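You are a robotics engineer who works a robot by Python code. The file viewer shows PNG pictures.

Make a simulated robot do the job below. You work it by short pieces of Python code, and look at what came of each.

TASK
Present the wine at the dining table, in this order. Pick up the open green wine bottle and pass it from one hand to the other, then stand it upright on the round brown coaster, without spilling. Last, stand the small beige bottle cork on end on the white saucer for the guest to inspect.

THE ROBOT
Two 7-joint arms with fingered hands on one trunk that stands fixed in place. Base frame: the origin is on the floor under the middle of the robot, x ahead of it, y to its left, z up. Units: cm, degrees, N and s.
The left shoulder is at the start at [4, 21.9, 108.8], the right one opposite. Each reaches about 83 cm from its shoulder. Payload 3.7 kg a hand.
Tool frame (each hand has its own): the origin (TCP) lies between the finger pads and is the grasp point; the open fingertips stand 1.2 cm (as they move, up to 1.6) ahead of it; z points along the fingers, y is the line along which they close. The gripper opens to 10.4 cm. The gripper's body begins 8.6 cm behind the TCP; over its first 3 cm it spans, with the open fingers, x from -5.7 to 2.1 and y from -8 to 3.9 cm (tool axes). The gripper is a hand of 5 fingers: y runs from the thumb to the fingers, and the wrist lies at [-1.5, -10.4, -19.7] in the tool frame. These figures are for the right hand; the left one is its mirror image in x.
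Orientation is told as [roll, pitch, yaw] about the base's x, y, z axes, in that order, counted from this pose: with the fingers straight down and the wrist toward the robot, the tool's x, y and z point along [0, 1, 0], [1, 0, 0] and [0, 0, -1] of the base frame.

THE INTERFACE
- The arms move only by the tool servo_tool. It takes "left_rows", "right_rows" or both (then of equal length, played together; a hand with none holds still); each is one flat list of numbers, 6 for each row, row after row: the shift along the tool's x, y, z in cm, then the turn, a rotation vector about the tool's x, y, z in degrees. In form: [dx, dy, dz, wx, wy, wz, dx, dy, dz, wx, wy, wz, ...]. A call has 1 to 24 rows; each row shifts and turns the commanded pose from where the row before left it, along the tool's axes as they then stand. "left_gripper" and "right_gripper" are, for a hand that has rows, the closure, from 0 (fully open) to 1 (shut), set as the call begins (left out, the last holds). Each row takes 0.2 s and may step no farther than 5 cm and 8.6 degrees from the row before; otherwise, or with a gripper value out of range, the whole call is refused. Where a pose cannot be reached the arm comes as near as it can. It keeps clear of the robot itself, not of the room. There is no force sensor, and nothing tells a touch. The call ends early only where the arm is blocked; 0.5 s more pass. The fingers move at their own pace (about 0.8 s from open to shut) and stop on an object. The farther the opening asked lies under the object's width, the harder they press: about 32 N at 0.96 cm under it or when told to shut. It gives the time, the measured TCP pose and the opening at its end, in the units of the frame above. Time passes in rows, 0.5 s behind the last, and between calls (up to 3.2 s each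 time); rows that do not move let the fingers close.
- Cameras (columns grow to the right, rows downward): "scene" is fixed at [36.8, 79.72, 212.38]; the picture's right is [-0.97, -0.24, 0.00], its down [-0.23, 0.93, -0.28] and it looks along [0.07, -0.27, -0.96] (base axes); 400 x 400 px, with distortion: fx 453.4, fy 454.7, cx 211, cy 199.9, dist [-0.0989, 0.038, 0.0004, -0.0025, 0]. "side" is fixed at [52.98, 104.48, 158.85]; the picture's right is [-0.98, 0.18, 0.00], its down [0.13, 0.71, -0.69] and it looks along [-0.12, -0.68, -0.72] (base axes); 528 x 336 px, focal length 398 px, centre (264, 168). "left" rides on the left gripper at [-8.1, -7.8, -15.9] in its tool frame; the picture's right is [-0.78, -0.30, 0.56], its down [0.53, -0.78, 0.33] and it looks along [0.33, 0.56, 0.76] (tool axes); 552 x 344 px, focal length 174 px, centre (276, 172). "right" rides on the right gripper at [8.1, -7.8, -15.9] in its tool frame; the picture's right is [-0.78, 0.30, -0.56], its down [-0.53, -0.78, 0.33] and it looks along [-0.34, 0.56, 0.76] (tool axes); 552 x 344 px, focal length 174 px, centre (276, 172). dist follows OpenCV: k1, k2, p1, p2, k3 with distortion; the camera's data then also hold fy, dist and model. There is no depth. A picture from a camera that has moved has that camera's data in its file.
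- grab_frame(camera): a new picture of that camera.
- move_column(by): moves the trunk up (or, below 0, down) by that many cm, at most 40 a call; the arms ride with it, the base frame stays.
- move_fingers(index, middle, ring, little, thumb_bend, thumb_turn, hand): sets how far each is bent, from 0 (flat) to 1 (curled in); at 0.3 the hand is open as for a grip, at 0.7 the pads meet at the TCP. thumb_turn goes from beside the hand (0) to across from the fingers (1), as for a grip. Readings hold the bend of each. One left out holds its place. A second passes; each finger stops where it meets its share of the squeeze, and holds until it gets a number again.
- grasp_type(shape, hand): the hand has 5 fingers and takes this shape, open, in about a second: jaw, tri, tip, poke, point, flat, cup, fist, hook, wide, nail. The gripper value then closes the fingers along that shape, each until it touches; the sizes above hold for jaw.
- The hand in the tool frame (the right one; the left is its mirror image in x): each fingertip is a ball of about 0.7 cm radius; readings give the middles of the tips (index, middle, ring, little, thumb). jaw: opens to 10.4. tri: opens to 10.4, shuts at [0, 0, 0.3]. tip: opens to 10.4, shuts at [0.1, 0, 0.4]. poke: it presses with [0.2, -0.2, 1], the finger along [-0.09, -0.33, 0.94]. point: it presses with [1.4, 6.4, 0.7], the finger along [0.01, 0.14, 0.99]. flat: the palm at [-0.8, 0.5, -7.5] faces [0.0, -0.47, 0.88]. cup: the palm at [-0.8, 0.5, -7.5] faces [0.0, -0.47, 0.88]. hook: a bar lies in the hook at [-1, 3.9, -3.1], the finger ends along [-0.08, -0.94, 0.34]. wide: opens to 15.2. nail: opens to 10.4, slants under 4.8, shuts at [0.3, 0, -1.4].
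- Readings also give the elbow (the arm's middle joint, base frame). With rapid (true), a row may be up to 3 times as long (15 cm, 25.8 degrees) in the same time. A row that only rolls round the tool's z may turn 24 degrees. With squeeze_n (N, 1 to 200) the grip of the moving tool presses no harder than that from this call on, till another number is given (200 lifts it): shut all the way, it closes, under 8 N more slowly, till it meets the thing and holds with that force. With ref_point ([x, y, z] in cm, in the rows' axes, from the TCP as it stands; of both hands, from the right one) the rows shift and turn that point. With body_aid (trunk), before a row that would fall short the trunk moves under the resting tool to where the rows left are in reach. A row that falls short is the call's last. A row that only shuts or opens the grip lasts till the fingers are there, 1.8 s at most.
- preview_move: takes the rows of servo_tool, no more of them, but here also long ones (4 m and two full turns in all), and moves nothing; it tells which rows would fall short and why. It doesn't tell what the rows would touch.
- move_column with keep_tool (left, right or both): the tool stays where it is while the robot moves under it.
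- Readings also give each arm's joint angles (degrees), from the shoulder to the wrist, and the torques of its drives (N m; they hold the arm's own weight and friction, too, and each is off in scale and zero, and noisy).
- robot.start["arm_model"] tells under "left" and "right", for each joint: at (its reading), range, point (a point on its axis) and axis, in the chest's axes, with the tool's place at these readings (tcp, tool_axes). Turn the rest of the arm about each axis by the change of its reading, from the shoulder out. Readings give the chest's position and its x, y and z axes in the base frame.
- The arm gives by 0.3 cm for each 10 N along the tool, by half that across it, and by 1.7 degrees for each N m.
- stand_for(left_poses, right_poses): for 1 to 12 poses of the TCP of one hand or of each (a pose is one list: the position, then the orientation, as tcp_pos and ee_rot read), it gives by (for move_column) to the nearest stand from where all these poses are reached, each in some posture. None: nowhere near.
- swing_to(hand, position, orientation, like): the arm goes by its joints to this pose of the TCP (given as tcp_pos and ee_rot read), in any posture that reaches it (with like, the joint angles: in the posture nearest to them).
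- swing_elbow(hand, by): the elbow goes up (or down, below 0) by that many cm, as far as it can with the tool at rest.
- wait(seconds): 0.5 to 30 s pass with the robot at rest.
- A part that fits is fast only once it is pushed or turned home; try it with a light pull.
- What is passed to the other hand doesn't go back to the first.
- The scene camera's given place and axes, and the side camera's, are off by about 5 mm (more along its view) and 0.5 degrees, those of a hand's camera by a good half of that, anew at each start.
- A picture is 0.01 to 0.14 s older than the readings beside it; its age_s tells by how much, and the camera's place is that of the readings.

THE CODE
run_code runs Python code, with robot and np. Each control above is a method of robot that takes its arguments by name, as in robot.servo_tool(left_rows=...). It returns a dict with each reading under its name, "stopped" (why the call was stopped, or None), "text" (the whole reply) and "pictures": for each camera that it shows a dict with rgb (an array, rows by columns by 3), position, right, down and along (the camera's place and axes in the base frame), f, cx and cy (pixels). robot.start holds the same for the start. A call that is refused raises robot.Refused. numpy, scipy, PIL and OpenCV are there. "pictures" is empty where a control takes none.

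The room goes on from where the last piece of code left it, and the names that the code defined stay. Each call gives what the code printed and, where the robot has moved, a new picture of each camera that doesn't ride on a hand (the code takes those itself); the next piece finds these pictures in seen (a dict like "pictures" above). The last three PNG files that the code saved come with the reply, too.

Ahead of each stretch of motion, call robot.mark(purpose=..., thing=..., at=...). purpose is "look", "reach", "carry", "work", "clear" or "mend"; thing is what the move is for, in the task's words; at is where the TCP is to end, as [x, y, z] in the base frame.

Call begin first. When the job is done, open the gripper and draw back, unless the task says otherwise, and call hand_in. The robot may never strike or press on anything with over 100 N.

Request:
begin()

```text
The code runs in /workdir/runs/start0.
t: 0.0
left_tcp_pos: [29.77, 35.31, 106.83]
left_ee_rot: [0.0, 0.0, 0.0]
left_width: 10.37
left_shape: jaw
left_bend: [0.3, 0.3, 0.3, 0.3, 0.3, 0.97]
left_fingertips: [[-0.57, 5.91, 0.33], [1.11, 5.91, 0.44], [2.8, 6.0, 0.1], [4.27, 5.66, -1.89], [-0.01, -5.83, 0.13]]
left_joint angles: [48.3, 119.8, -16.1, 133.5, 110.1, -68.3, 32.4]
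left_joint torques: [2.21, 6.97, 5.35, -4.3, -0.37, 0.82, 0.03]
left_elbow: [-6.34, 49.71, 120.12]
right_tcp_pos: [42.23, 5.25, 102.41]
right_ee_rot: [0.0, 0.1, 0.0]
right_width: 10.37
right_shape: jaw
right_bend: [0.3, 0.3, 0.3, 0.3, 0.3, 0.97]
right_fingertips: [[0.63, 5.79, 0.29], [-1.12, 5.91, 0.42], [-2.77, 5.85, 0.03], [-4.31, 5.72, -1.97], [-0.01, -5.91, 0.18]]
right_joint angles: [108.7, 10.4, -83.0, 106.1, -106.4, 98.2, -86.6]
right_joint torques: [13.56, 1.98, 6.03, -1.42, -0.9, -0.07, -0.07]
right_elbow: [33.92, -25.77, 119.04]
trunk travel left (down, up): [-32.5, 14.6]
chest position: [0.05, 0.2, 108.6]
chest axes: [[1.0, 0.0, -0.0004], [0.0, 1.0, -0.0019], [0.0004, 0.0019, 1.0]]
at 0 s; pictures: scene, side
```

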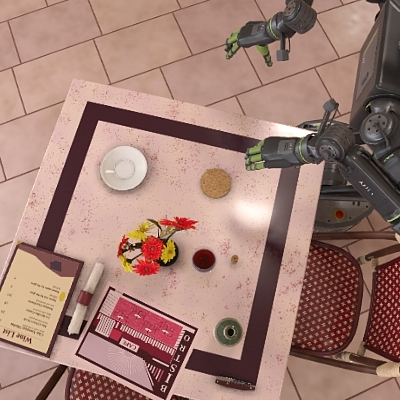

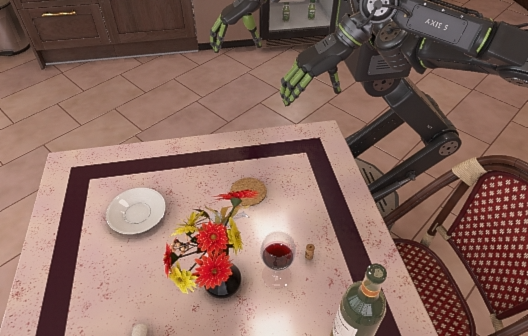

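```python
import cv2, json
from PIL import Image
print(robot.start.keys())
print(json.dumps(robot.start['arm_model'], default=lambda o: np.array(o).tolist()))
for k,v in robot.start['pictures'].items():
    print(k, {a:b for a,b in v.items() if a!='rgb'})
def up(img, name, box=None, s=3):
    im=Image.fromarray(np.asarray(img).astype(np.uint8))
    if box: im=im.crop(box)
    im=im.resize((int(im.width*s),int(im.height*s)),Image.BICUBIC); im.save(name)
P0=robot.start['pictures']
up(P0['scene']['rgb'],'scene.png',s=3)
up(P0['side']['rgb'],'side.png',s=3)
```

```text
dict_keys(['stopped', 'text', 't', 'left_tcp_pos', 'left_ee_rot', 'left_width', 'left_shape', 'left_bend', 'left_fingertips', 'left_joint angles', 'left_joint torques', 'left_elbow', 'right_tcp_pos', 'right_ee_rot', 'right_width', 'right_shape', 'right_bend', 'right_fingertips', 'right_joint angles', 'right_joint torques', 'right_elbow', 'trunk travel left (down, up)', 'chest position', 'chest axes', 'pictures', 'arm_model'])
{"left": {"at": [48.3, 119.75, -16.1, 133.53, 110.06, -68.3, 32.43], "range": [[-66.0, 170.0], [-23.0, 147.0], [-147.0, 147.0], [2.0, 144.0], [-164.0, 164.0], [-115.0, 115.0], [-172.0, 172.0]], "point": [[3.96, 14.86, 0.09], [3.96, 21.71, 0.1], [0.43, 29.97, 3.26], [-6.16, 49.5, 11.74], [2.38, 46.28, 14.63], [19.28, 36.35, 18.14], [22.6, 36.37, 13.75]], "axis": [[0.0, -1.0, -0.0019], [0.665, -0.0014, 0.7468], [0.3706, -0.8676, -0.3316], [0.4385, 0.4782, -0.7609], [-0.8488, 0.4985, -0.1759], [-0.4277, -0.8432, -0.3256], [-0.6025, -0.0025, 0.7981]], "slides": [false, false, false, false, false, false, false], "tcp": [29.75, 34.91, -1.58], "tool_axes": [[-0.0003, 1.0, 0.0029], [1.0, 0.0003, 0.0009], [0.0009, 0.0029, -1.0]]}, "right": {"at": [108.67, 10.43, -83.0, 106.09, -106.44, 98.17, -86.55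], "range": [[-66.0, 170.0], [-23.0, 147.0], [-147.0, 147.0], [2.0, 144.0], [-164.0, 164.0], [-115.0, 115.0], [-172.0, 172.0]], "point": [[3.96, -15.27, 0.03], [3.96, -22.12, 0.02], [12.82, -23.85, 3.01], [33.77, -25.93, 10.35], [34.4, -16.48, 11.81], [31.77, 3.19, 13.42], [35.07, 3.2, 9.02]], "axis": [[0.0, -1.0, -0.0019], [0.3204, 0.0018, -0.9473], [0.9316, -0.1816, 0.3148], [-0.3389, -0.1215, 0.9329], [-0.1321, 0.9879, 0.0807], [-0.7975, -0.0576, -0.6005], [0.6015, 0.002, -0.7989]], "slides": [false, false, false, false, false, false, false], "tcp": [42.2, 4.74, -6.31], "tool_axes": [[0.0008, 1.0, 0.0031], [1.0, -0.0008, -0.0005], [-0.0004, 0.0031, -1.0]]}}
scene {'position': array([ 36.8 ,  79.72, 212.38]), 'right': array([-0.9715, -0.237 ,  0.    ]), 'down': array([-0.2274,  0.9321, -0.2821]), 'along': array([ 0.0669, -0.2741, -0.9594]), 'f': 453.4, 'cx': 211.0, 'cy': 199.9, 'fy': 454.7, 'dist': array([-0.0989,  0.038 ,  0.0004, -0.0025,  0.    ]), 'model': 'radial', 'age_s': 0.076}
right {'position': array([ 34.44,  13.34, 118.2 ]), 'right': array([ 0.2972, -0.7756,  0.5569]), 'down': array([-0.7776, -0.5351, -0.3303]), 'along': array([ 0.5542, -0.3349, -0.7621]), 'f': 174.5, 'cx': 276.0, 'cy': 172.0, 'age_s': 0.036}
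left {'position': array([ 22.12,  27.19, 122.9 ]), 'right': array([-0.2959, -0.7771, -0.5554]), 'down': array([-0.7766,  0.5342, -0.3338]), 'along': array([ 0.5561,  0.3326, -0.7617]), 'f': 174.5, 'cx': 276.0, 'cy': 172.0, 'age_s': 0.033}
side {'position': array([ 52.98, 104.48, 158.85]), 'right': array([-0.9839,  0.1785,  0.    ]), 'down': array([ 0.1293,  0.7125, -0.6897]), 'along': array([-0.1231, -0.6786, -0.7241]), 'f': 398.4, 'cx': 264.0, 'cy': 168.0, 'age_s': 0.112}
at 0 s; pictures: scene.png, side.png
```

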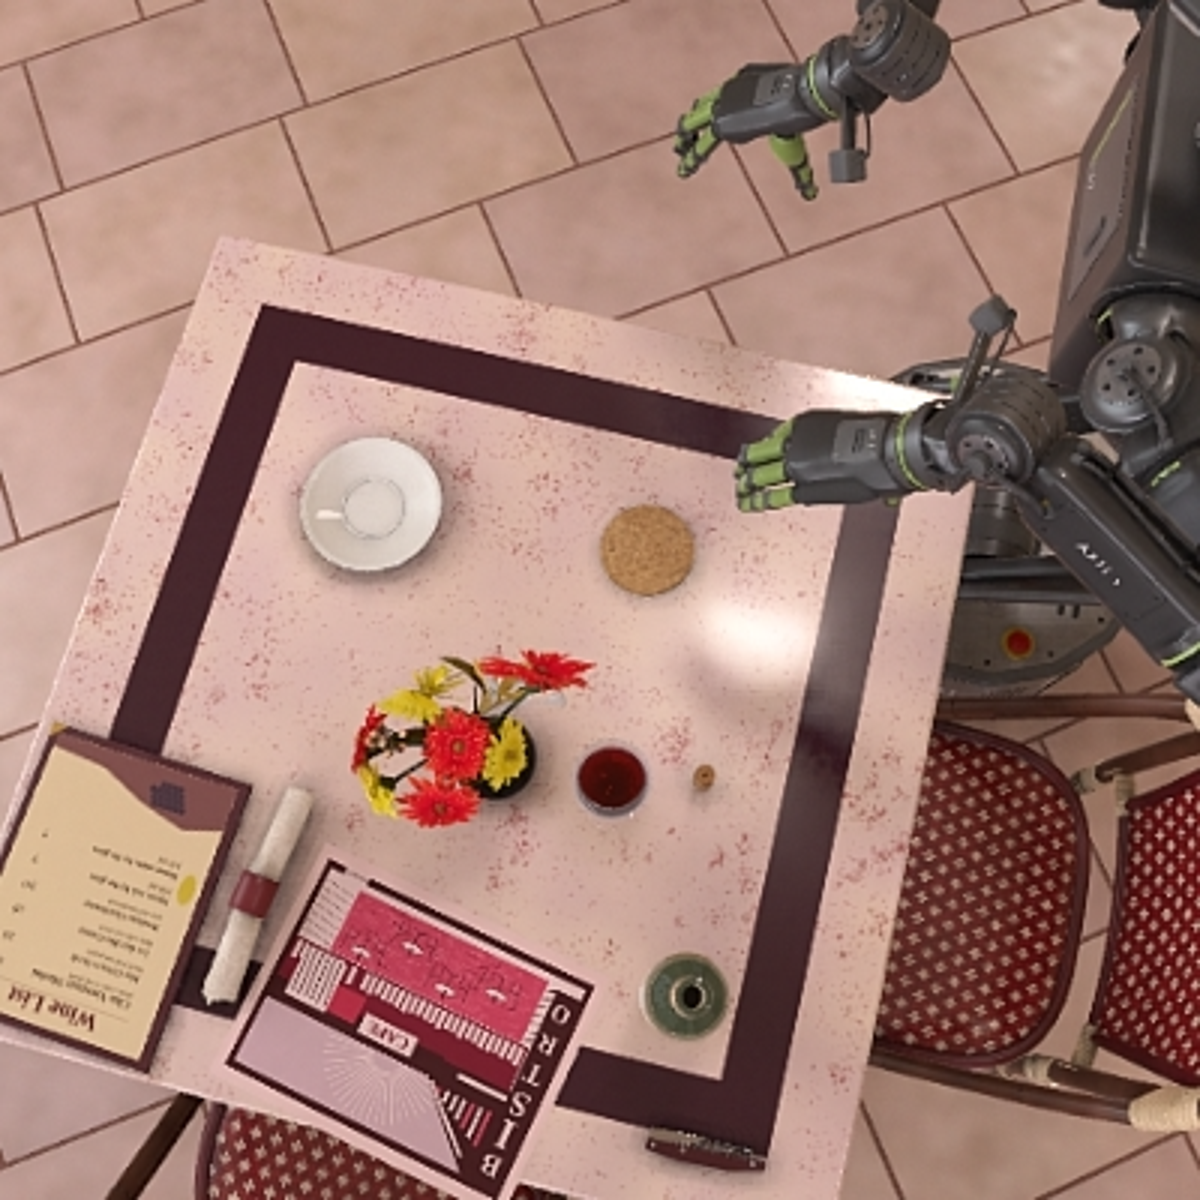

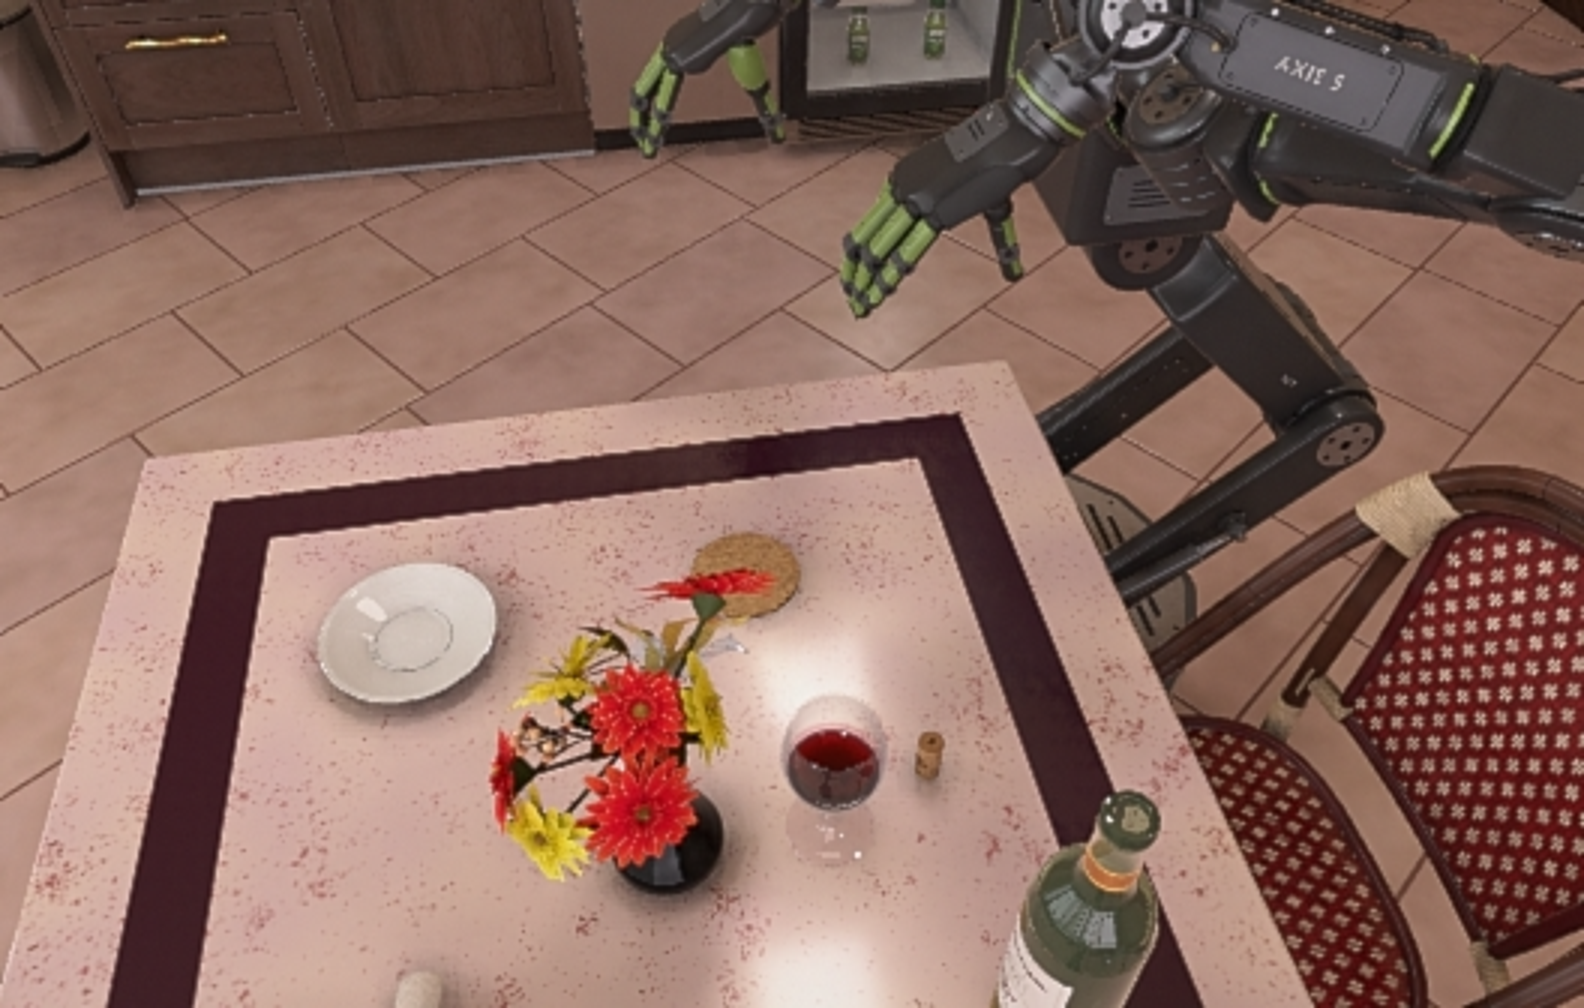

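```python
up(P0['left']['rgb'],'l.png',s=2.5)
up(P0['right']['rgb'],'r.png',s=2.5)
up(P0['side']['rgb'],'side.png',box=(240,200,420,336),s=8)
```

```text
at 0 s; pictures: l.png, r.png, side.png
```

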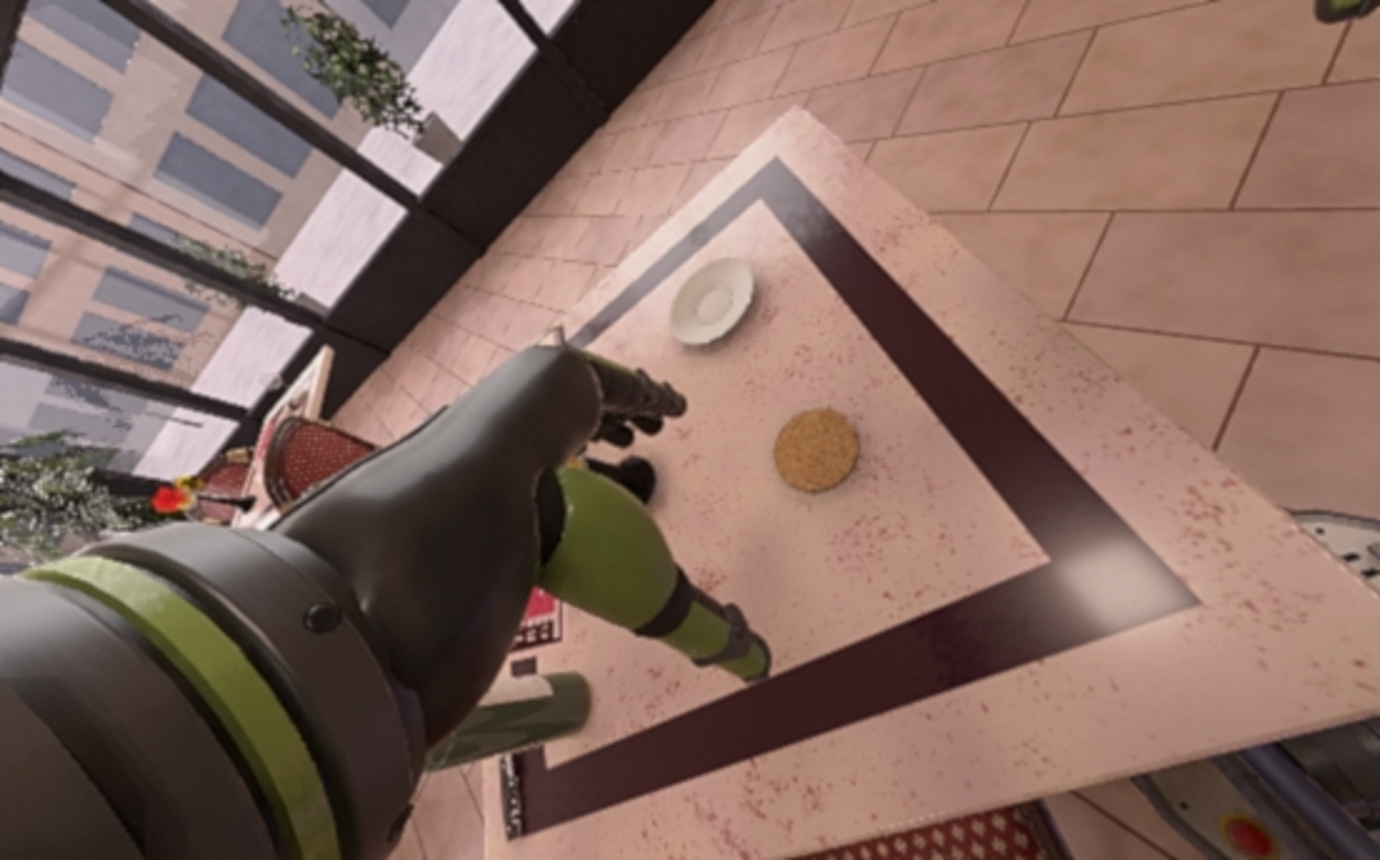

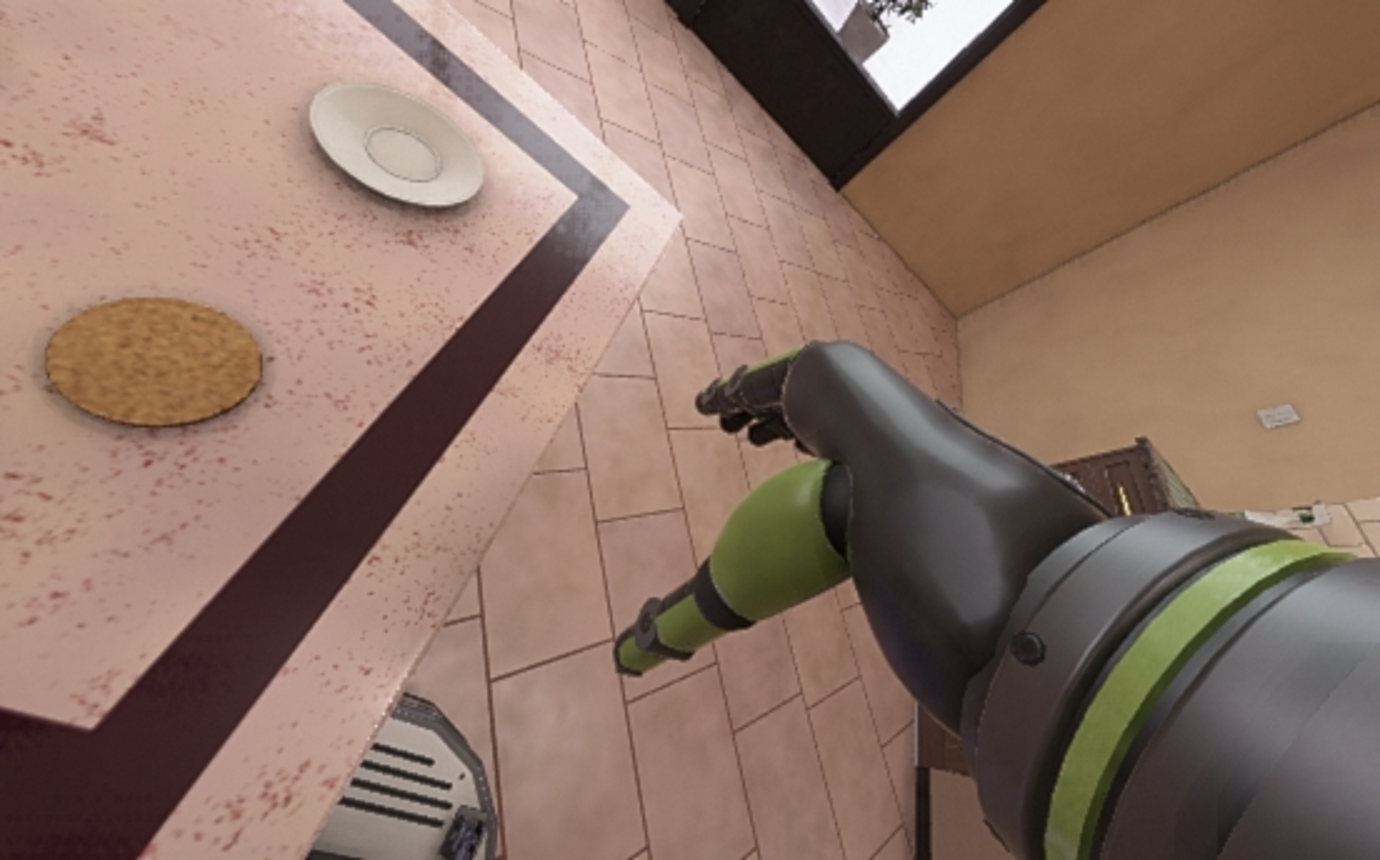

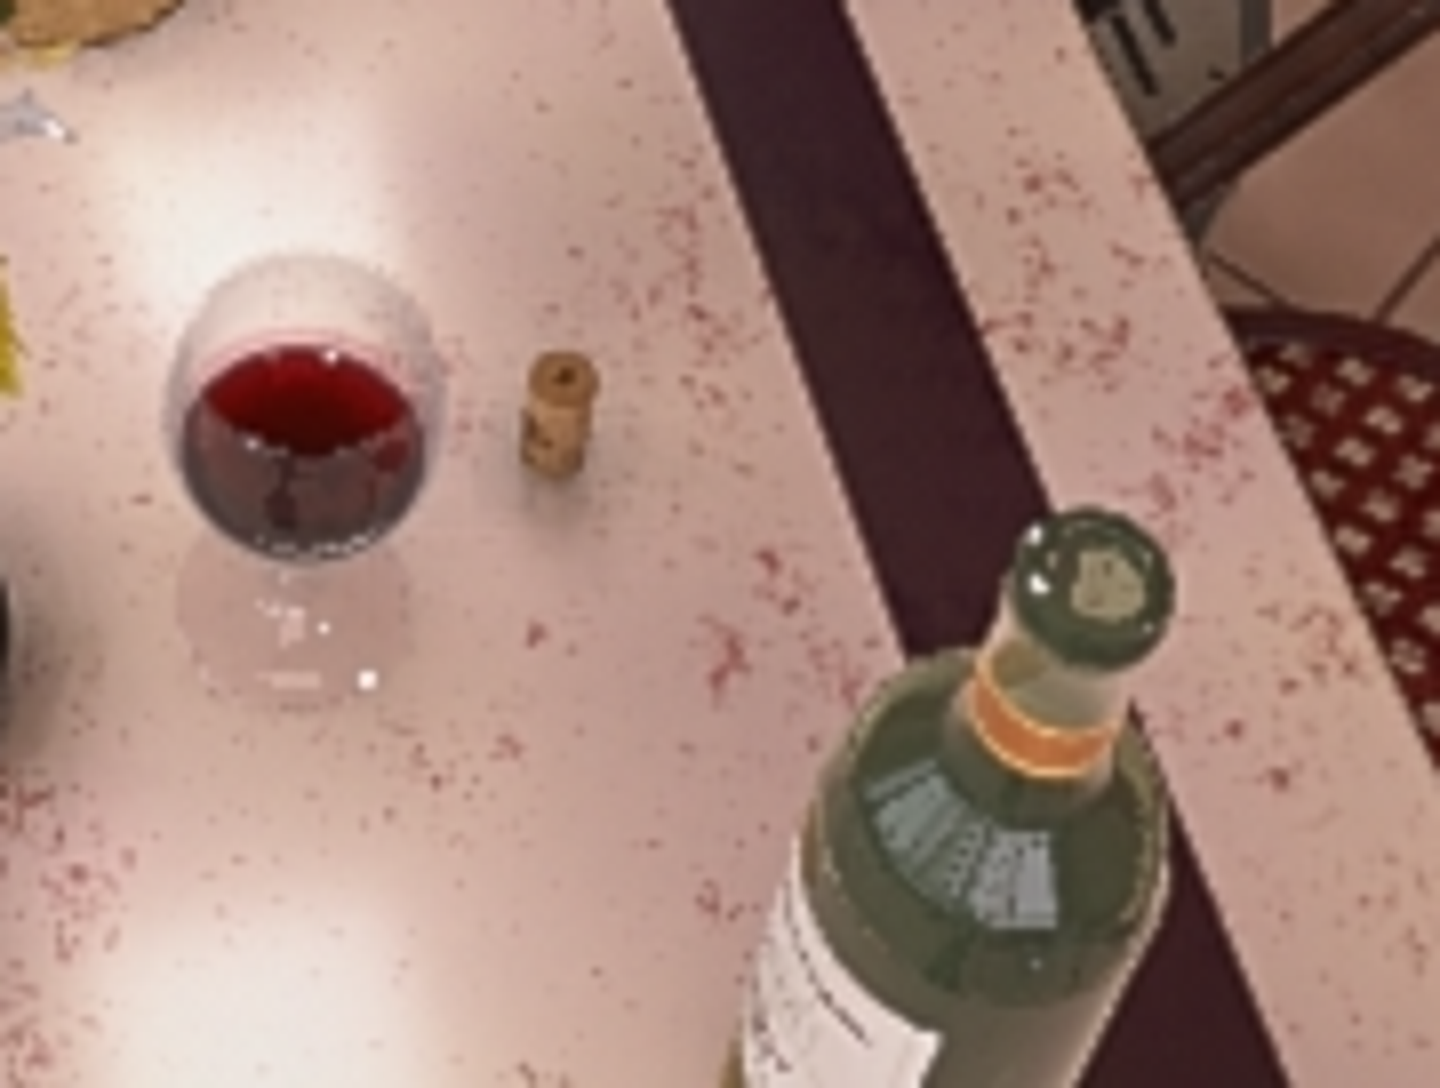

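```python
from scipy.spatial.transform import Rotation as Rot
from scipy.optimize import least_squares
from PIL import ImageDraw
def camK(c): return np.array([[c['f'],0,c['cx']],[0,c.get('fy',c['f']),c['cy']],[0,0,1.]])
def camR(c): return np.array([c['right'],c['down'],c['along']],float)
def ray(c,uv):
    d=c.get('dist',None); d=np.zeros(5) if d is None else np.array(d,float)
    n=cv2.undistortPoints(np.array([[uv]],float),camK(c),d)[0,0]
    v=camR(c).T@np.array([n[0],n[1],1.]); return np.array(c['position'],float), v/np.linalg.norm(v)
def proj(c,X):
    X=np.atleast_2d(np.array(X,float)); Y=(X-np.array(c['position']))@camR(c).T
    d=c.get('dist',None); d=np.zeros(5) if d is None else np.array(d,float)
    p,_=cv2.projectPoints(Y,np.zeros(3),np.zeros(3),camK(c),d); return p[:,0,:]
def onz(c,uv,z):
    o,v=ray(c,uv); return o+v*(z-o[2])/v[2]
def tri(obs):
    A=np.zeros((3,3));b=np.zeros(3)
    for c,uv in obs:
        o,v=ray(c,uv); M=np.eye(3)-np.outer(v,v); A+=M;b+=M@o
    X=np.linalg.solve(A,b)
    return X,[np.round(proj(c,X)[0]-np.array(uv),1) for c,uv in obs]
# pixel coords: continuous with (0,0) at top-left corner of the picture
obs={
'inner far-right':[('scene',(296/3,362/3)),('side',(269/3,538/3)),('left',(761/2.5,200/2.5)),('right',(579/2.5,197/2.5))],
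'outer far-right':[('scene',(263/3,304/3)),('side',(213/3,502/3)),('left',(778/2.5,156/2.5)),('right',(629/2.5,206/2.5))],
'corner':[('scene',(220/3,236/3)),('side',(146/3,459/3)),('left',(797/2.5,106/2.5)),('right',(683/2.5,215/2.5))],
'inner near-right':[('side',(918/3,459/3)),('left',(1051/2.5,560/2.5)),('right',(94/2.5,729/2.5))],
'outer near-right':[('side',(960/3,413/3)),('left',(1201/2.5,602/2.5))],
'inner near-left':[('scene',(722/3,1079/3)),('left',(548/2.5,769/2.5))],
'coaster':[('scene',(647/3,549/3)),('side',(746/3,574/3)),('left',(816/2.5,450/2.5)),('right',(154/2.5,360/2.5))],
'saucer well':[('scene',(373/3,507/3)),('side',(413/3,638/3)),('left',(715/2.5,303/2.5)),('right',(402/2.5,153/2.5))],
'cork top':[('scene',(704/3,773/3)),('side',(240+564/8,200+377/8))],
'bottle top':[('scene',(692/3,996/3)),('side',(240+1097/8,200+582/8))],
}
for k,o in obs.items():
    X,r=tri([(P0[c],uv) for c,uv in o]); print(k,np.round(X,2),r)
up(P0['scene']['rgb'],'scene.png',box=(180,230,280,370),s=8)
up(P0['left']['rgb'],'l.png',box=(150,230,290,344),s=8)
```

```text
inner far-right [88.61 21.95 74.5 ] [array([ 3.5, -0.4]), array([-1.7,  2.7]), array([-1.1, -0.7]), array([ 1.4, -0. ])]
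outer far-right [94.58 15.93 74.46] [array([ 3.4, -0.1]), array([-1.7,  2.3]), array([-1.4,  0. ]), array([1.9, 0.2])]
corner [102.31   8.47  74.32] [array([ 3.8, -0.2]), array([-2.2,  2.6]), array([-1.6, -0.2]), array([1.6, 0.3])]
inner near-right [25.04 21.96 75.07] [array([ 0.3, -0.4]), array([-1.4,  0.4]), array([ 2.5, -0.3])]
outer near-right [19.04 15.75 74.68] [array([-0.2, -0. ]), array([0.1, 0.4])]
inner near-left [25.74 85.25 74.  ] [array([2.5, 1. ]), array([ 0.1, -2.9])]
coaster [44.79 34.5  75.31] [array([4.6, 0.2]), array([-0.9,  1.2]), array([-2.6, -0.6]), array([ 7.1, -1. ])]
saucer well [74.65 36.84 75.47] [array([ 4. , -0.1]), array([-2.1,  1.9]), array([-1.6,  0.4]), array([3.5, 0.4])]
cork top [34.56 58.02 81.91] [array([1.6, 1.5]), array([-2.7, -0.9])]
bottle top [ 32.13  78.84 106.72] [array([1.3, 1.6]), array([-3.1, -1.3])]
at 0 s; pictures: scene.png, l.png
```

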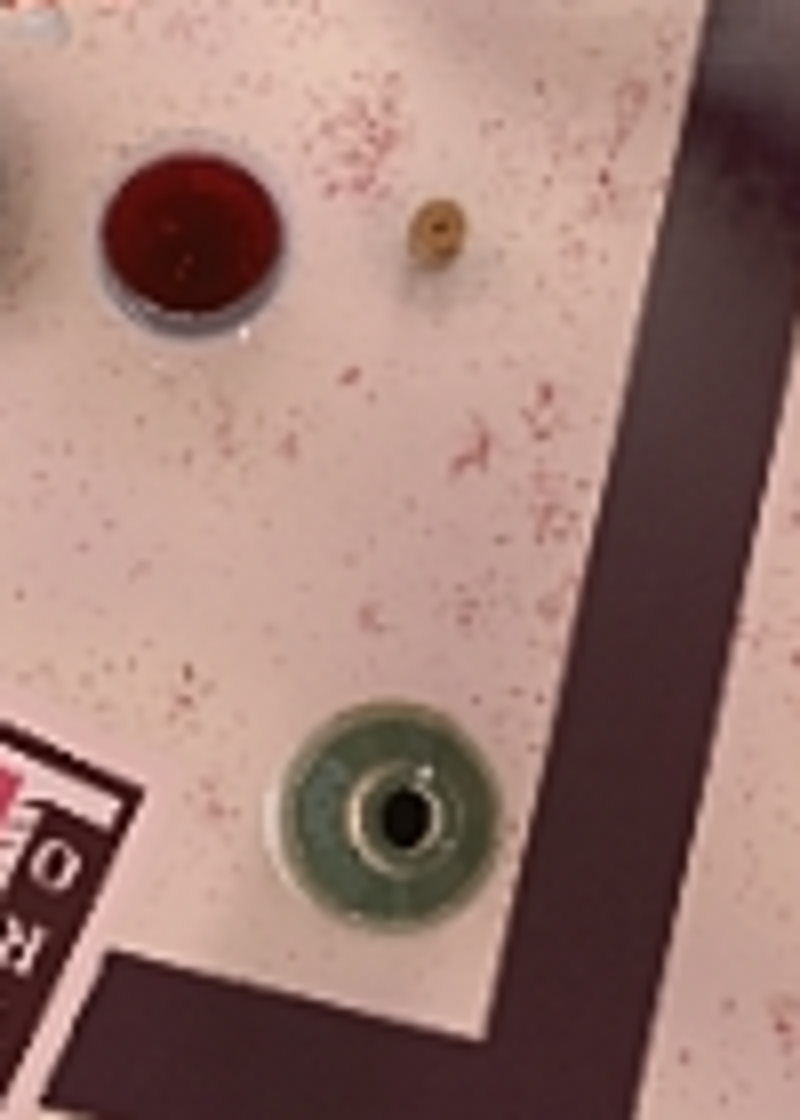

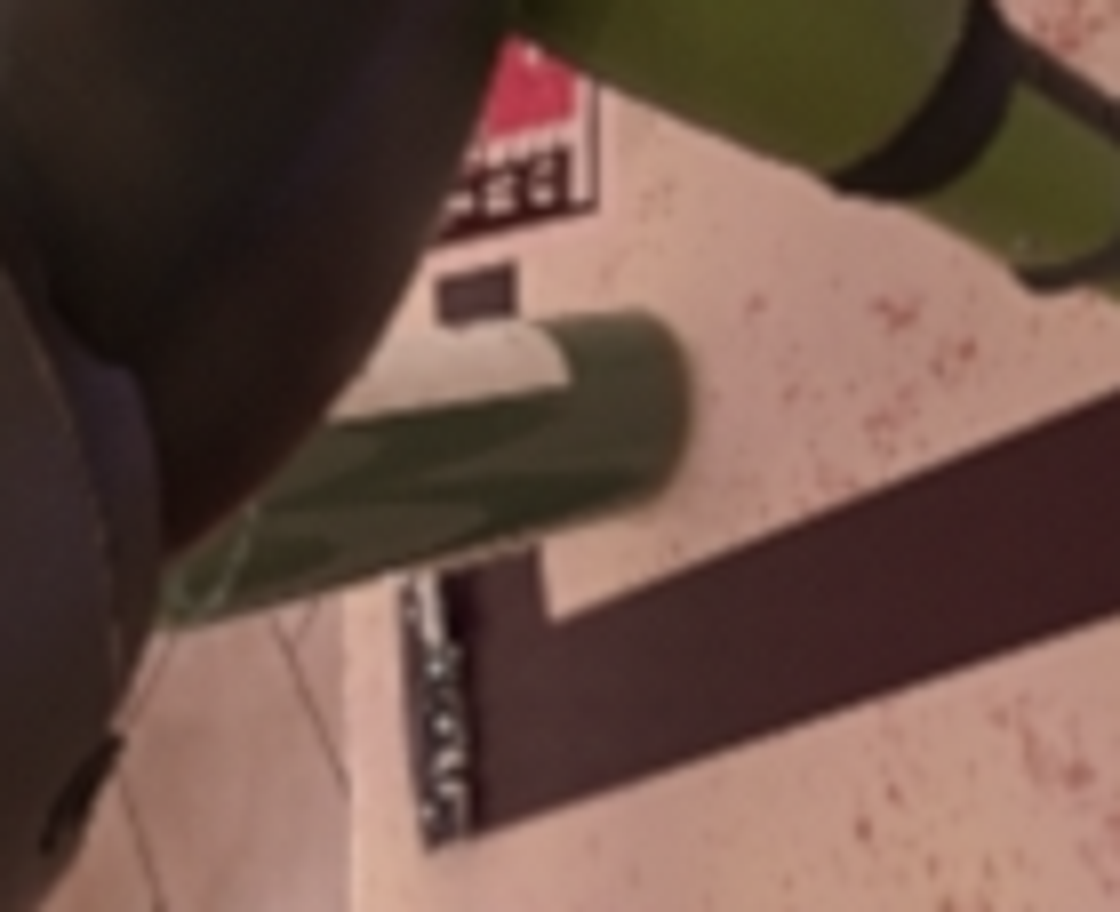

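```python
from scipy.ndimage import map_coordinates, gaussian_filter
def avg(cam,n=6):
    fr=[robot.grab_frame(camera=cam)['pictures'][cam] for i in range(n)]
    c=dict(fr[-1]); c['rgb']=np.mean([f['rgb'].astype(float) for f in fr],0); return c
A0={k:avg(k) for k in ['scene','side','left','right']}
for k in A0: print(k,A0[k]['position'],A0[k]['along'])
def samp(c,uv):
    uv=np.atleast_2d(uv)
    return np.stack([map_coordinates(c['rgb'][...,i].astype(float),[uv[:,1]-.5,uv[:,0]-.5],order=1,cval=0) for i in range(3)],-1)
def rect(c,z,x0=5,x1=105,y0=5,y1=105,res=.15):
    xs=np.arange(x1,x0,-res); ys=np.arange(y1,y0,-res)
    X,Y=np.meshgrid(xs,ys,indexing='ij'); Pn=np.stack([X.ravel(),Y.ravel(),np.full(X.size,z)],1)
    Yc=(Pn-np.array(c['position']))@camR(c).T
    uv=proj(c,Pn); im=samp(c,uv); im[Yc[:,2]<1]=0
    return im.reshape(len(xs),len(ys),3)
ims=[rect(A0[k],74.7) for k in A0]
up(np.vstack([np.hstack(ims[:2]),np.hstack(ims[2:])]),'rect.png',s=1)
```

```text
scene [ 36.8   79.72 212.38] [ 0.0669 -0.2741 -0.9594]
side [ 52.98 104.48 158.85] [-0.1231 -0.6786 -0.7241]
left [ 22.12  27.19 122.9 ] [ 0.5561  0.3326 -0.7617]
right [ 34.44  13.34 118.2 ] [ 0.5542 -0.3349 -0.7621]
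at 0 s; pictures: rect.png
```

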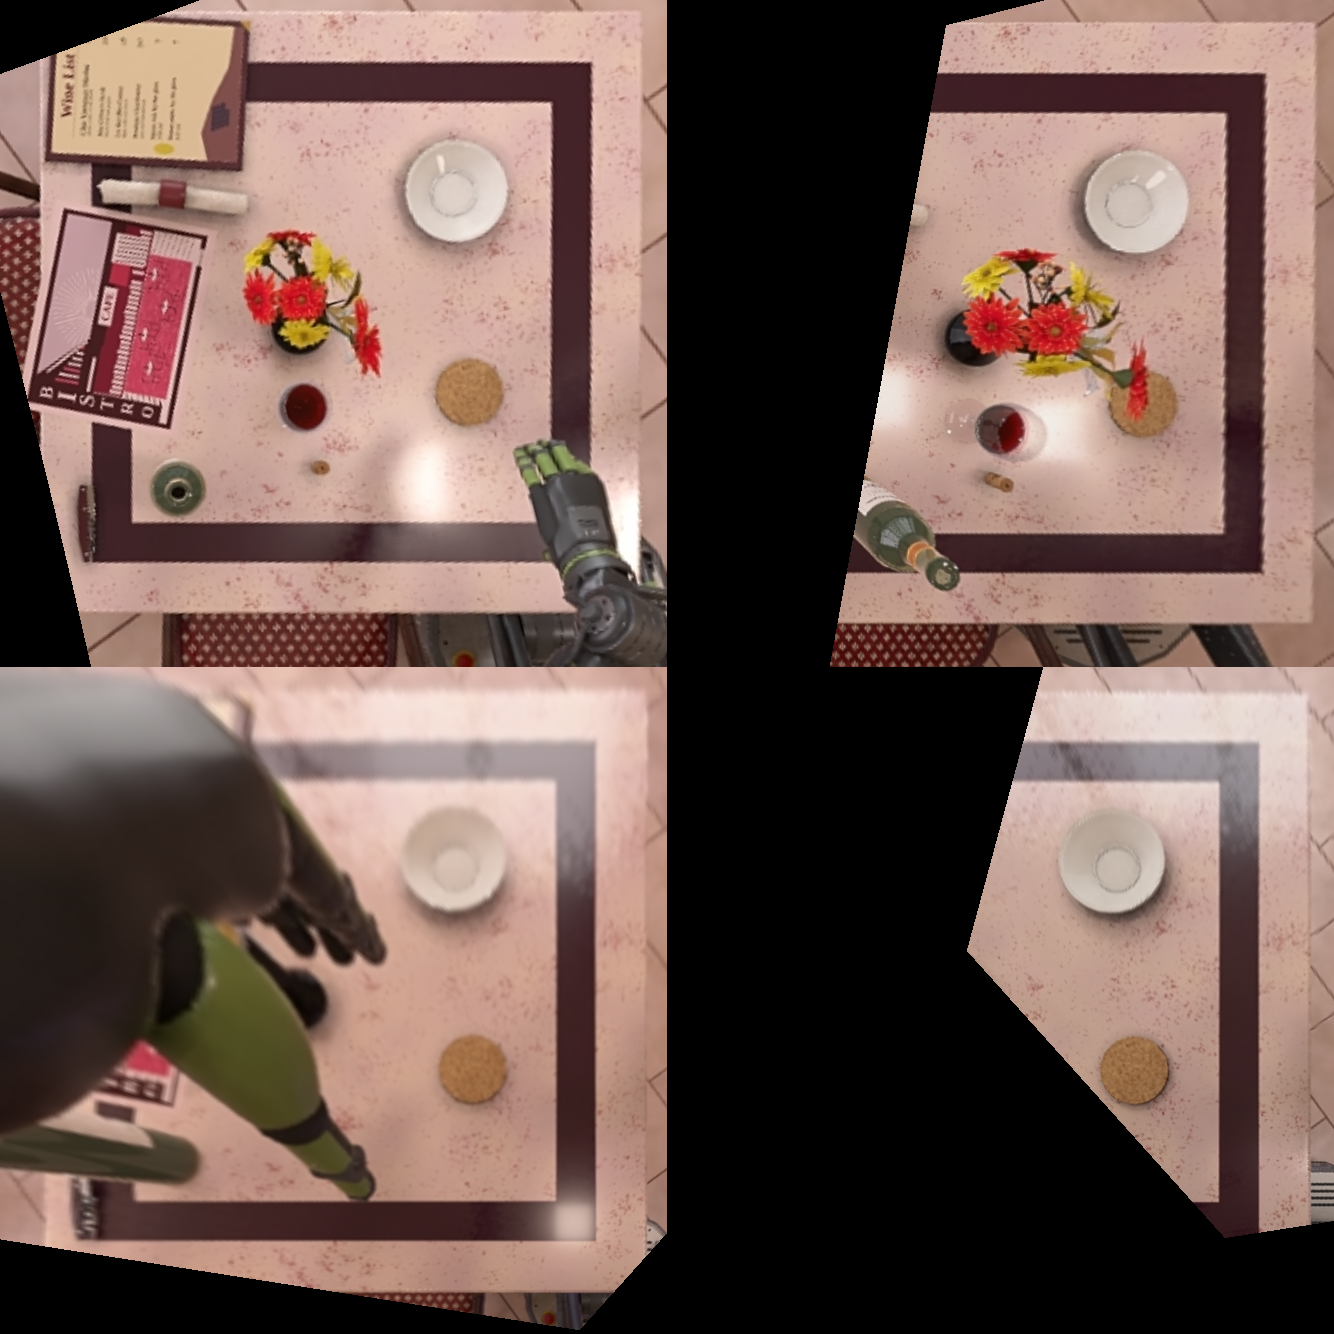

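```python
def corr(c,p):
    c2=dict(c); R=Rot.from_rotvec(np.radians(p[3:6])).as_matrix()
    c2['position']=np.array(c['position'])+p[:3]
    M=camR(c); U,_,Vt=np.linalg.svd(M); M=U@Vt
    for i,k in enumerate(['right','down','along']): c2[k]=R@M[i]
    return c2
# edges: id -> (axis, nominal value, sign of dark side)
E={'xi0':(0,25.0,-1),'xo0':(0,19.1,1),'xi1':(0,88.1,1),'xo1':(0,94.0,-1),'yi0':(1,21.8,-1),'yo0':(1,15.9,1),'yi1':(1,85.0,1),'yo1':(1,90.9,-1)}
rng={'scene':{'xi0':(36,83),'xo0':(32,88),'xi1':(24,66),'xo1':(18,66),'yi0':(42,87),'yo0':(42,92),'yi1':(28,39),'yo1':(33,39)},
'side':{'xi0':(24,58),'xo0':(18,56),'xi1':(24,62),'xo1':(18,62),'yi0':(27,87),'yo0':(21,92)},
'left':{'xi0':(24,45),'xo0':(25,88),'xi1':(24,64),'xo1':(18,64),'yi0':(27,87),'yo0':(27,92)},
'right':{'xi1':(24,50),'xo1':(18,48),'yi0':(27,87),'yo0':(22,92)}}
def edgepts(c,ax,val,sg,rg,z=74.7,w=2.6,step=2.5):
    out=[]
    for t in np.arange(rg[0],rg[1],step):
        s=np.arange(-w,w,0.05); prof=0
        for dt in np.linspace(-1,1,9):
            Pn=np.zeros((len(s),3)); Pn[:,ax]=val+s; Pn[:,1-ax]=t+dt; Pn[:,2]=z
            prof=prof+samp(c,proj(c,Pn)).mean(1)/9
        g=-sg*np.gradient(gaussian_filter(prof,2)); i=np.argmax(g)
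        lo=max(i-12,0);hi=min(i+13,len(s)); ww=np.clip(g[lo:hi]-.3*g[i],0,None)
        s0=(ww*s[lo:hi]).sum()/ww.sum()
        X=np.zeros(3);X[ax]=val+s0;X[1-ax]=t;X[2]=z; out.append(proj(c,X)[0])
    return np.array(out)
EP={k:{e:edgepts(A0[k],*E[e],r) for e,r in rng[k].items()} for k in rng}
EP['left']['xi0b']=edgepts(A0['left'],*E['xi0'],(56,73))
def onz_many(c,uv,z):
    d=c.get('dist',None); d=np.zeros(5) if d is None else np.array(d,float)
    n=cv2.undistortPoints(np.array(uv,float).reshape(-1,1,2),camK(c),d)[:,0]
    v=np.c_[n,np.ones(len(n))]@camR(c); o=np.array(c['position']); return o+v*((z-o[2])/v[:,2:3])
names=['scene','side','left','right']
sig={'scene':(.5,.5),'side':(.5,.5),'left':(.28,.28),'right':(.28,.28)}
def res(p):
    zt,xc,yc,th,a,w=p[:6]; out=[]
    for i,k in enumerate(names):
        q=p[6+6*i:12+6*i]; c=corr(A0[k],q)
        out+=list(q[:3]/(sig[k][0]*.7))+list(q[3:]/(sig[k][1]*.7))
        for e,uv in EP[k].items():
            X=onz_many(c,uv,zt)[:,:2]-[xc,yc]; ct,st=np.cos(np.radians(th)),np.sin(np.radians(th))
            L=np.c_[X[:,0]*ct+X[:,1]*st,-X[:,0]*st+X[:,1]*ct]
            ax=0 if e[0]=='x' else 1; v=(a+(w if e[1]=='o' else 0))*(1 if e[2]=='1' else -1)
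            out+=list((L[:,ax]-v)/.1)
    return np.array(out)
p0=np.r_[74.7,56.5,53.4,0,31.5,5.9,np.zeros(24)]
sol=least_squares(res,p0,loss='soft_l1'); p=sol.x
print(np.round(p[:6],2)); print(np.round(p[6:].reshape(4,6),2)); print(np.std(sol.fun))
cov=np.linalg.inv(sol.jac.T@sol.jac); print(np.round(np.sqrt(np.diag(cov))[:6],2))
CQ={k:p[6+6*i:12+6*i] for i,k in enumerate(names)}
C0={k:corr(A0[k],CQ[k]) for k in names}; ZT=p[0]
for k,o in obs.items():
    X,r=tri([(C0[c],uv) for c,uv in o]); print(k,np.round(X,2),r)
ims=[rect(C0[k],ZT) for k in C0]
up(np.vstack([np.hstack(ims[:2]),np.hstack(ims[2:])]),'rect.png',s=1)
```

```text
[ 7.509e+01  5.630e+01  5.334e+01 -2.000e-02  3.137e+01  5.890e+00]
[[-0.3  -0.33 -0.04 -0.11  0.59 -0.06]
 [ 0.12  0.12 -0.11 -0.02  0.25  0.04]
 [-0.03  0.19  0.05  0.12 -0.04 -0.01]
 [ 0.07 -0.11 -0.   -0.11 -0.13  0.  ]]
0.325248031679433
[0.28 0.19 0.19 0.11 0.1  0.02]
inner far-right [87.63 22.01 74.99] [array([-0.1, -0.3]), array([0.4, 0.5]), array([-0.2, -0.6]), array([-0.3,  0.2])]
outer far-right [93.52 16.07 74.98] [array([-0.1,  0. ]), array([0.4, 0.2]), array([-0.5,  0. ]), array([0.4, 0.5])]
corner [101.13   8.72  74.86] [array([ 0.4, -0.1]), array([0.1, 0.6]), array([-0.8, -0.2]), array([0.3, 0.6])]
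inner near-right [25.02 21.99 74.96] [array([-0.3,  0. ]), array([-0. ,  0.1]), array([-0.6,  0.7])]
outer near-right [19.03 16.15 75.09] [array([-0.4, -0.1]), array([0.3, 0.7])]
inner near-left [24.91 84.54 75.16] [array([-0.1, -0. ]), array([-0. ,  0.1])]
coaster [44.28 34.39 75.59] [array([0.5, 0.4]), array([ 0.1, -0.3]), array([-0.9, -0. ]), array([2.4, 0.6])]
saucer well [73.88 36.74 75.85] [array([ 0.3, -0. ]), array([-0.3, -0.3]), array([-0.5,  0.6]), array([1. , 0.6])]
cork top [33.26 56.74 79.21] [array([0.3, 0.3]), array([-0.5, -0.2])]
bottle top [ 30.89  78.08 104.58] [array([0.4, 0.4]), array([-0.8, -0.3])]
at 0 s; pictures: rect.png
```

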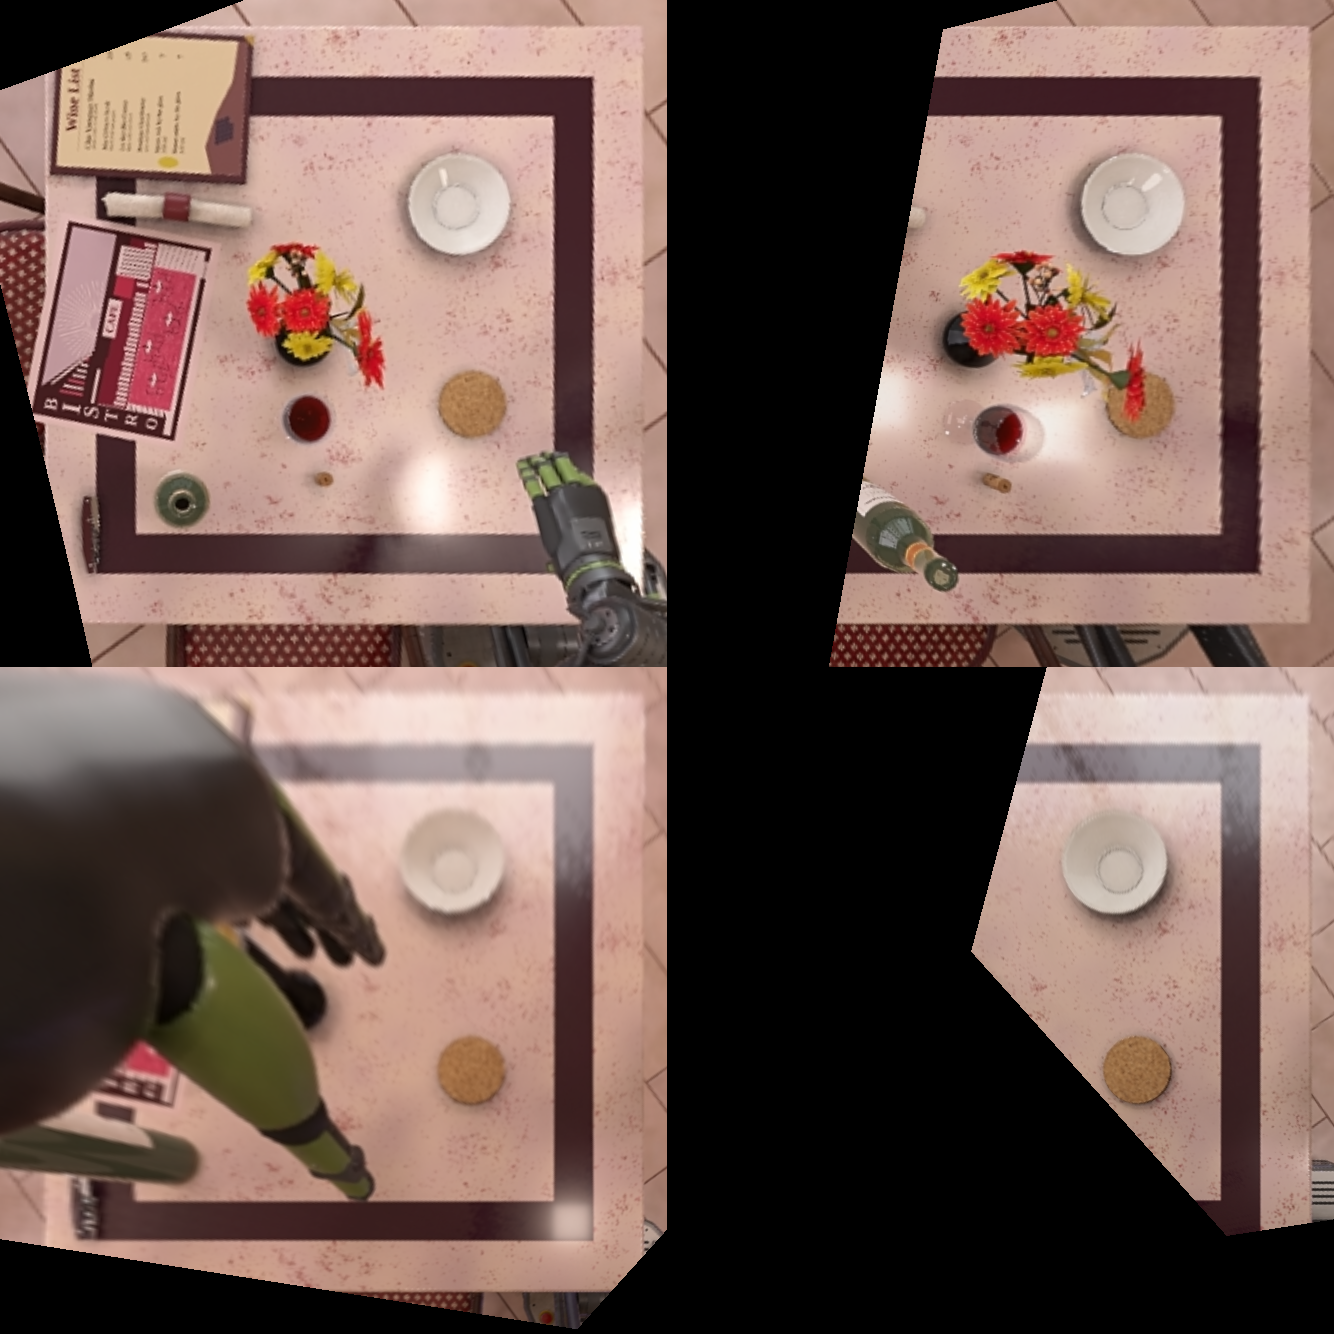

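```python
ZT=75.05
def overlay(c,curves,name,box=None,s=6,cols=None):
    im=Image.fromarray(np.clip(c['rgb'],0,255).astype(np.uint8))
    box=box or (0,0,im.width,im.height)
    im=im.crop(box); im=im.resize((int(im.width*s),int(im.height*s)),Image.BICUBIC); d=ImageDraw.Draw(im)
    for i,cv in enumerate(curves):
        cv=np.atleast_2d(cv)
        if (((cv-np.array(c['position']))@np.array(c['along']))<1).any(): continue
        uv=(proj(c,cv)-np.array(box[:2]))*s; col=cols[i] if cols else (0,255,255)
        if len(uv)==1: u,v=uv[0]; d.ellipse([u-3,v-3,u+3,v+3],outline=col)
        else: d.line([tuple(x) for x in uv],fill=col,width=1)
    if name: im.save(name)
    return im
def circ(c,r,R=np.eye(3)):
    t=np.linspace(0,2*np.pi,50); return np.array(c)+np.c_[r*np.cos(t),r*np.sin(t),0*t]@R.T
BP=[(0,3.6),(5,3.6),(10,3.6),(15,3.6),(18.5,3.6),(22.5,1.55),(26,1.45),(29.6,1.45)]
def bottle(b,R=np.eye(3)): return [circ(np.array(b)+R@[0,0,h],r,R) for h,r in BP]
B0=np.array([30.9,78.1,ZT]); K0=np.array([33.26,56.74,ZT])
cur=bottle(B0)+[circ(K0,1.05),circ(K0+[0,0,4.3],1.05)]
overlay(C0['side'],cur,'side.png',box=(250,210,420,336),s=8)
overlay(C0['left'],cur,'l.png',box=(130,230,270,344),s=8)
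overlay(C0['scene'],cur,'scene.png',box=(180,230,280,370),s=8)
for k,(a,b) in {'glass wine':((611/3,778/3),(240+303/8,200+425/8)),'flower R':((540/3,668/3),(712/3,585/3)),'flower mid':((458/3,745/3),(638/3,711/3)),'flower L':((440/3,805/3),(640/3,812/3)),'yellow':((507/3,754/3),(708/3,708/3)),'far red':((366/3,738/3),(502/3,778/3))}.items():
    print(k,tri([(C0['scene'],a),(C0['side'],b)]))
print('glass foot',onz(C0['side'],(240+293/8,200+615/8),ZT))
```

```text
glass wine (array([41.83500732, 60.17406855, 84.52199403]), [array([0.3, 0.2]), array([-0.5, -0.1])])
flower R (array([49.29454898, 54.65286481, 98.96611209]), [array([0.7, 0.4]), array([-1. , -0.2])])
flower mid (array([54.7664158 , 62.42743631, 97.26574709]), [array([0., 0.]), array([-0.1, -0. ])])
flower L (array([55.38723371, 67.40350942, 94.00113052]), [array([0.1, 0. ]), array([-0.1, -0. ])])
yellow (array([50.56865152, 62.00038897, 95.90828686]), [array([0.4, 0.2]), array([-0.6, -0.1])])
far red (array([63.55331674, 63.19659514, 93.32710606]), [array([-0.2, -0.1]), array([0.3, 0. ])])
glass foot [41.83823094 60.66604805 75.05      ]
at 0 s; pictures: side.png, l.png, scene.png
```

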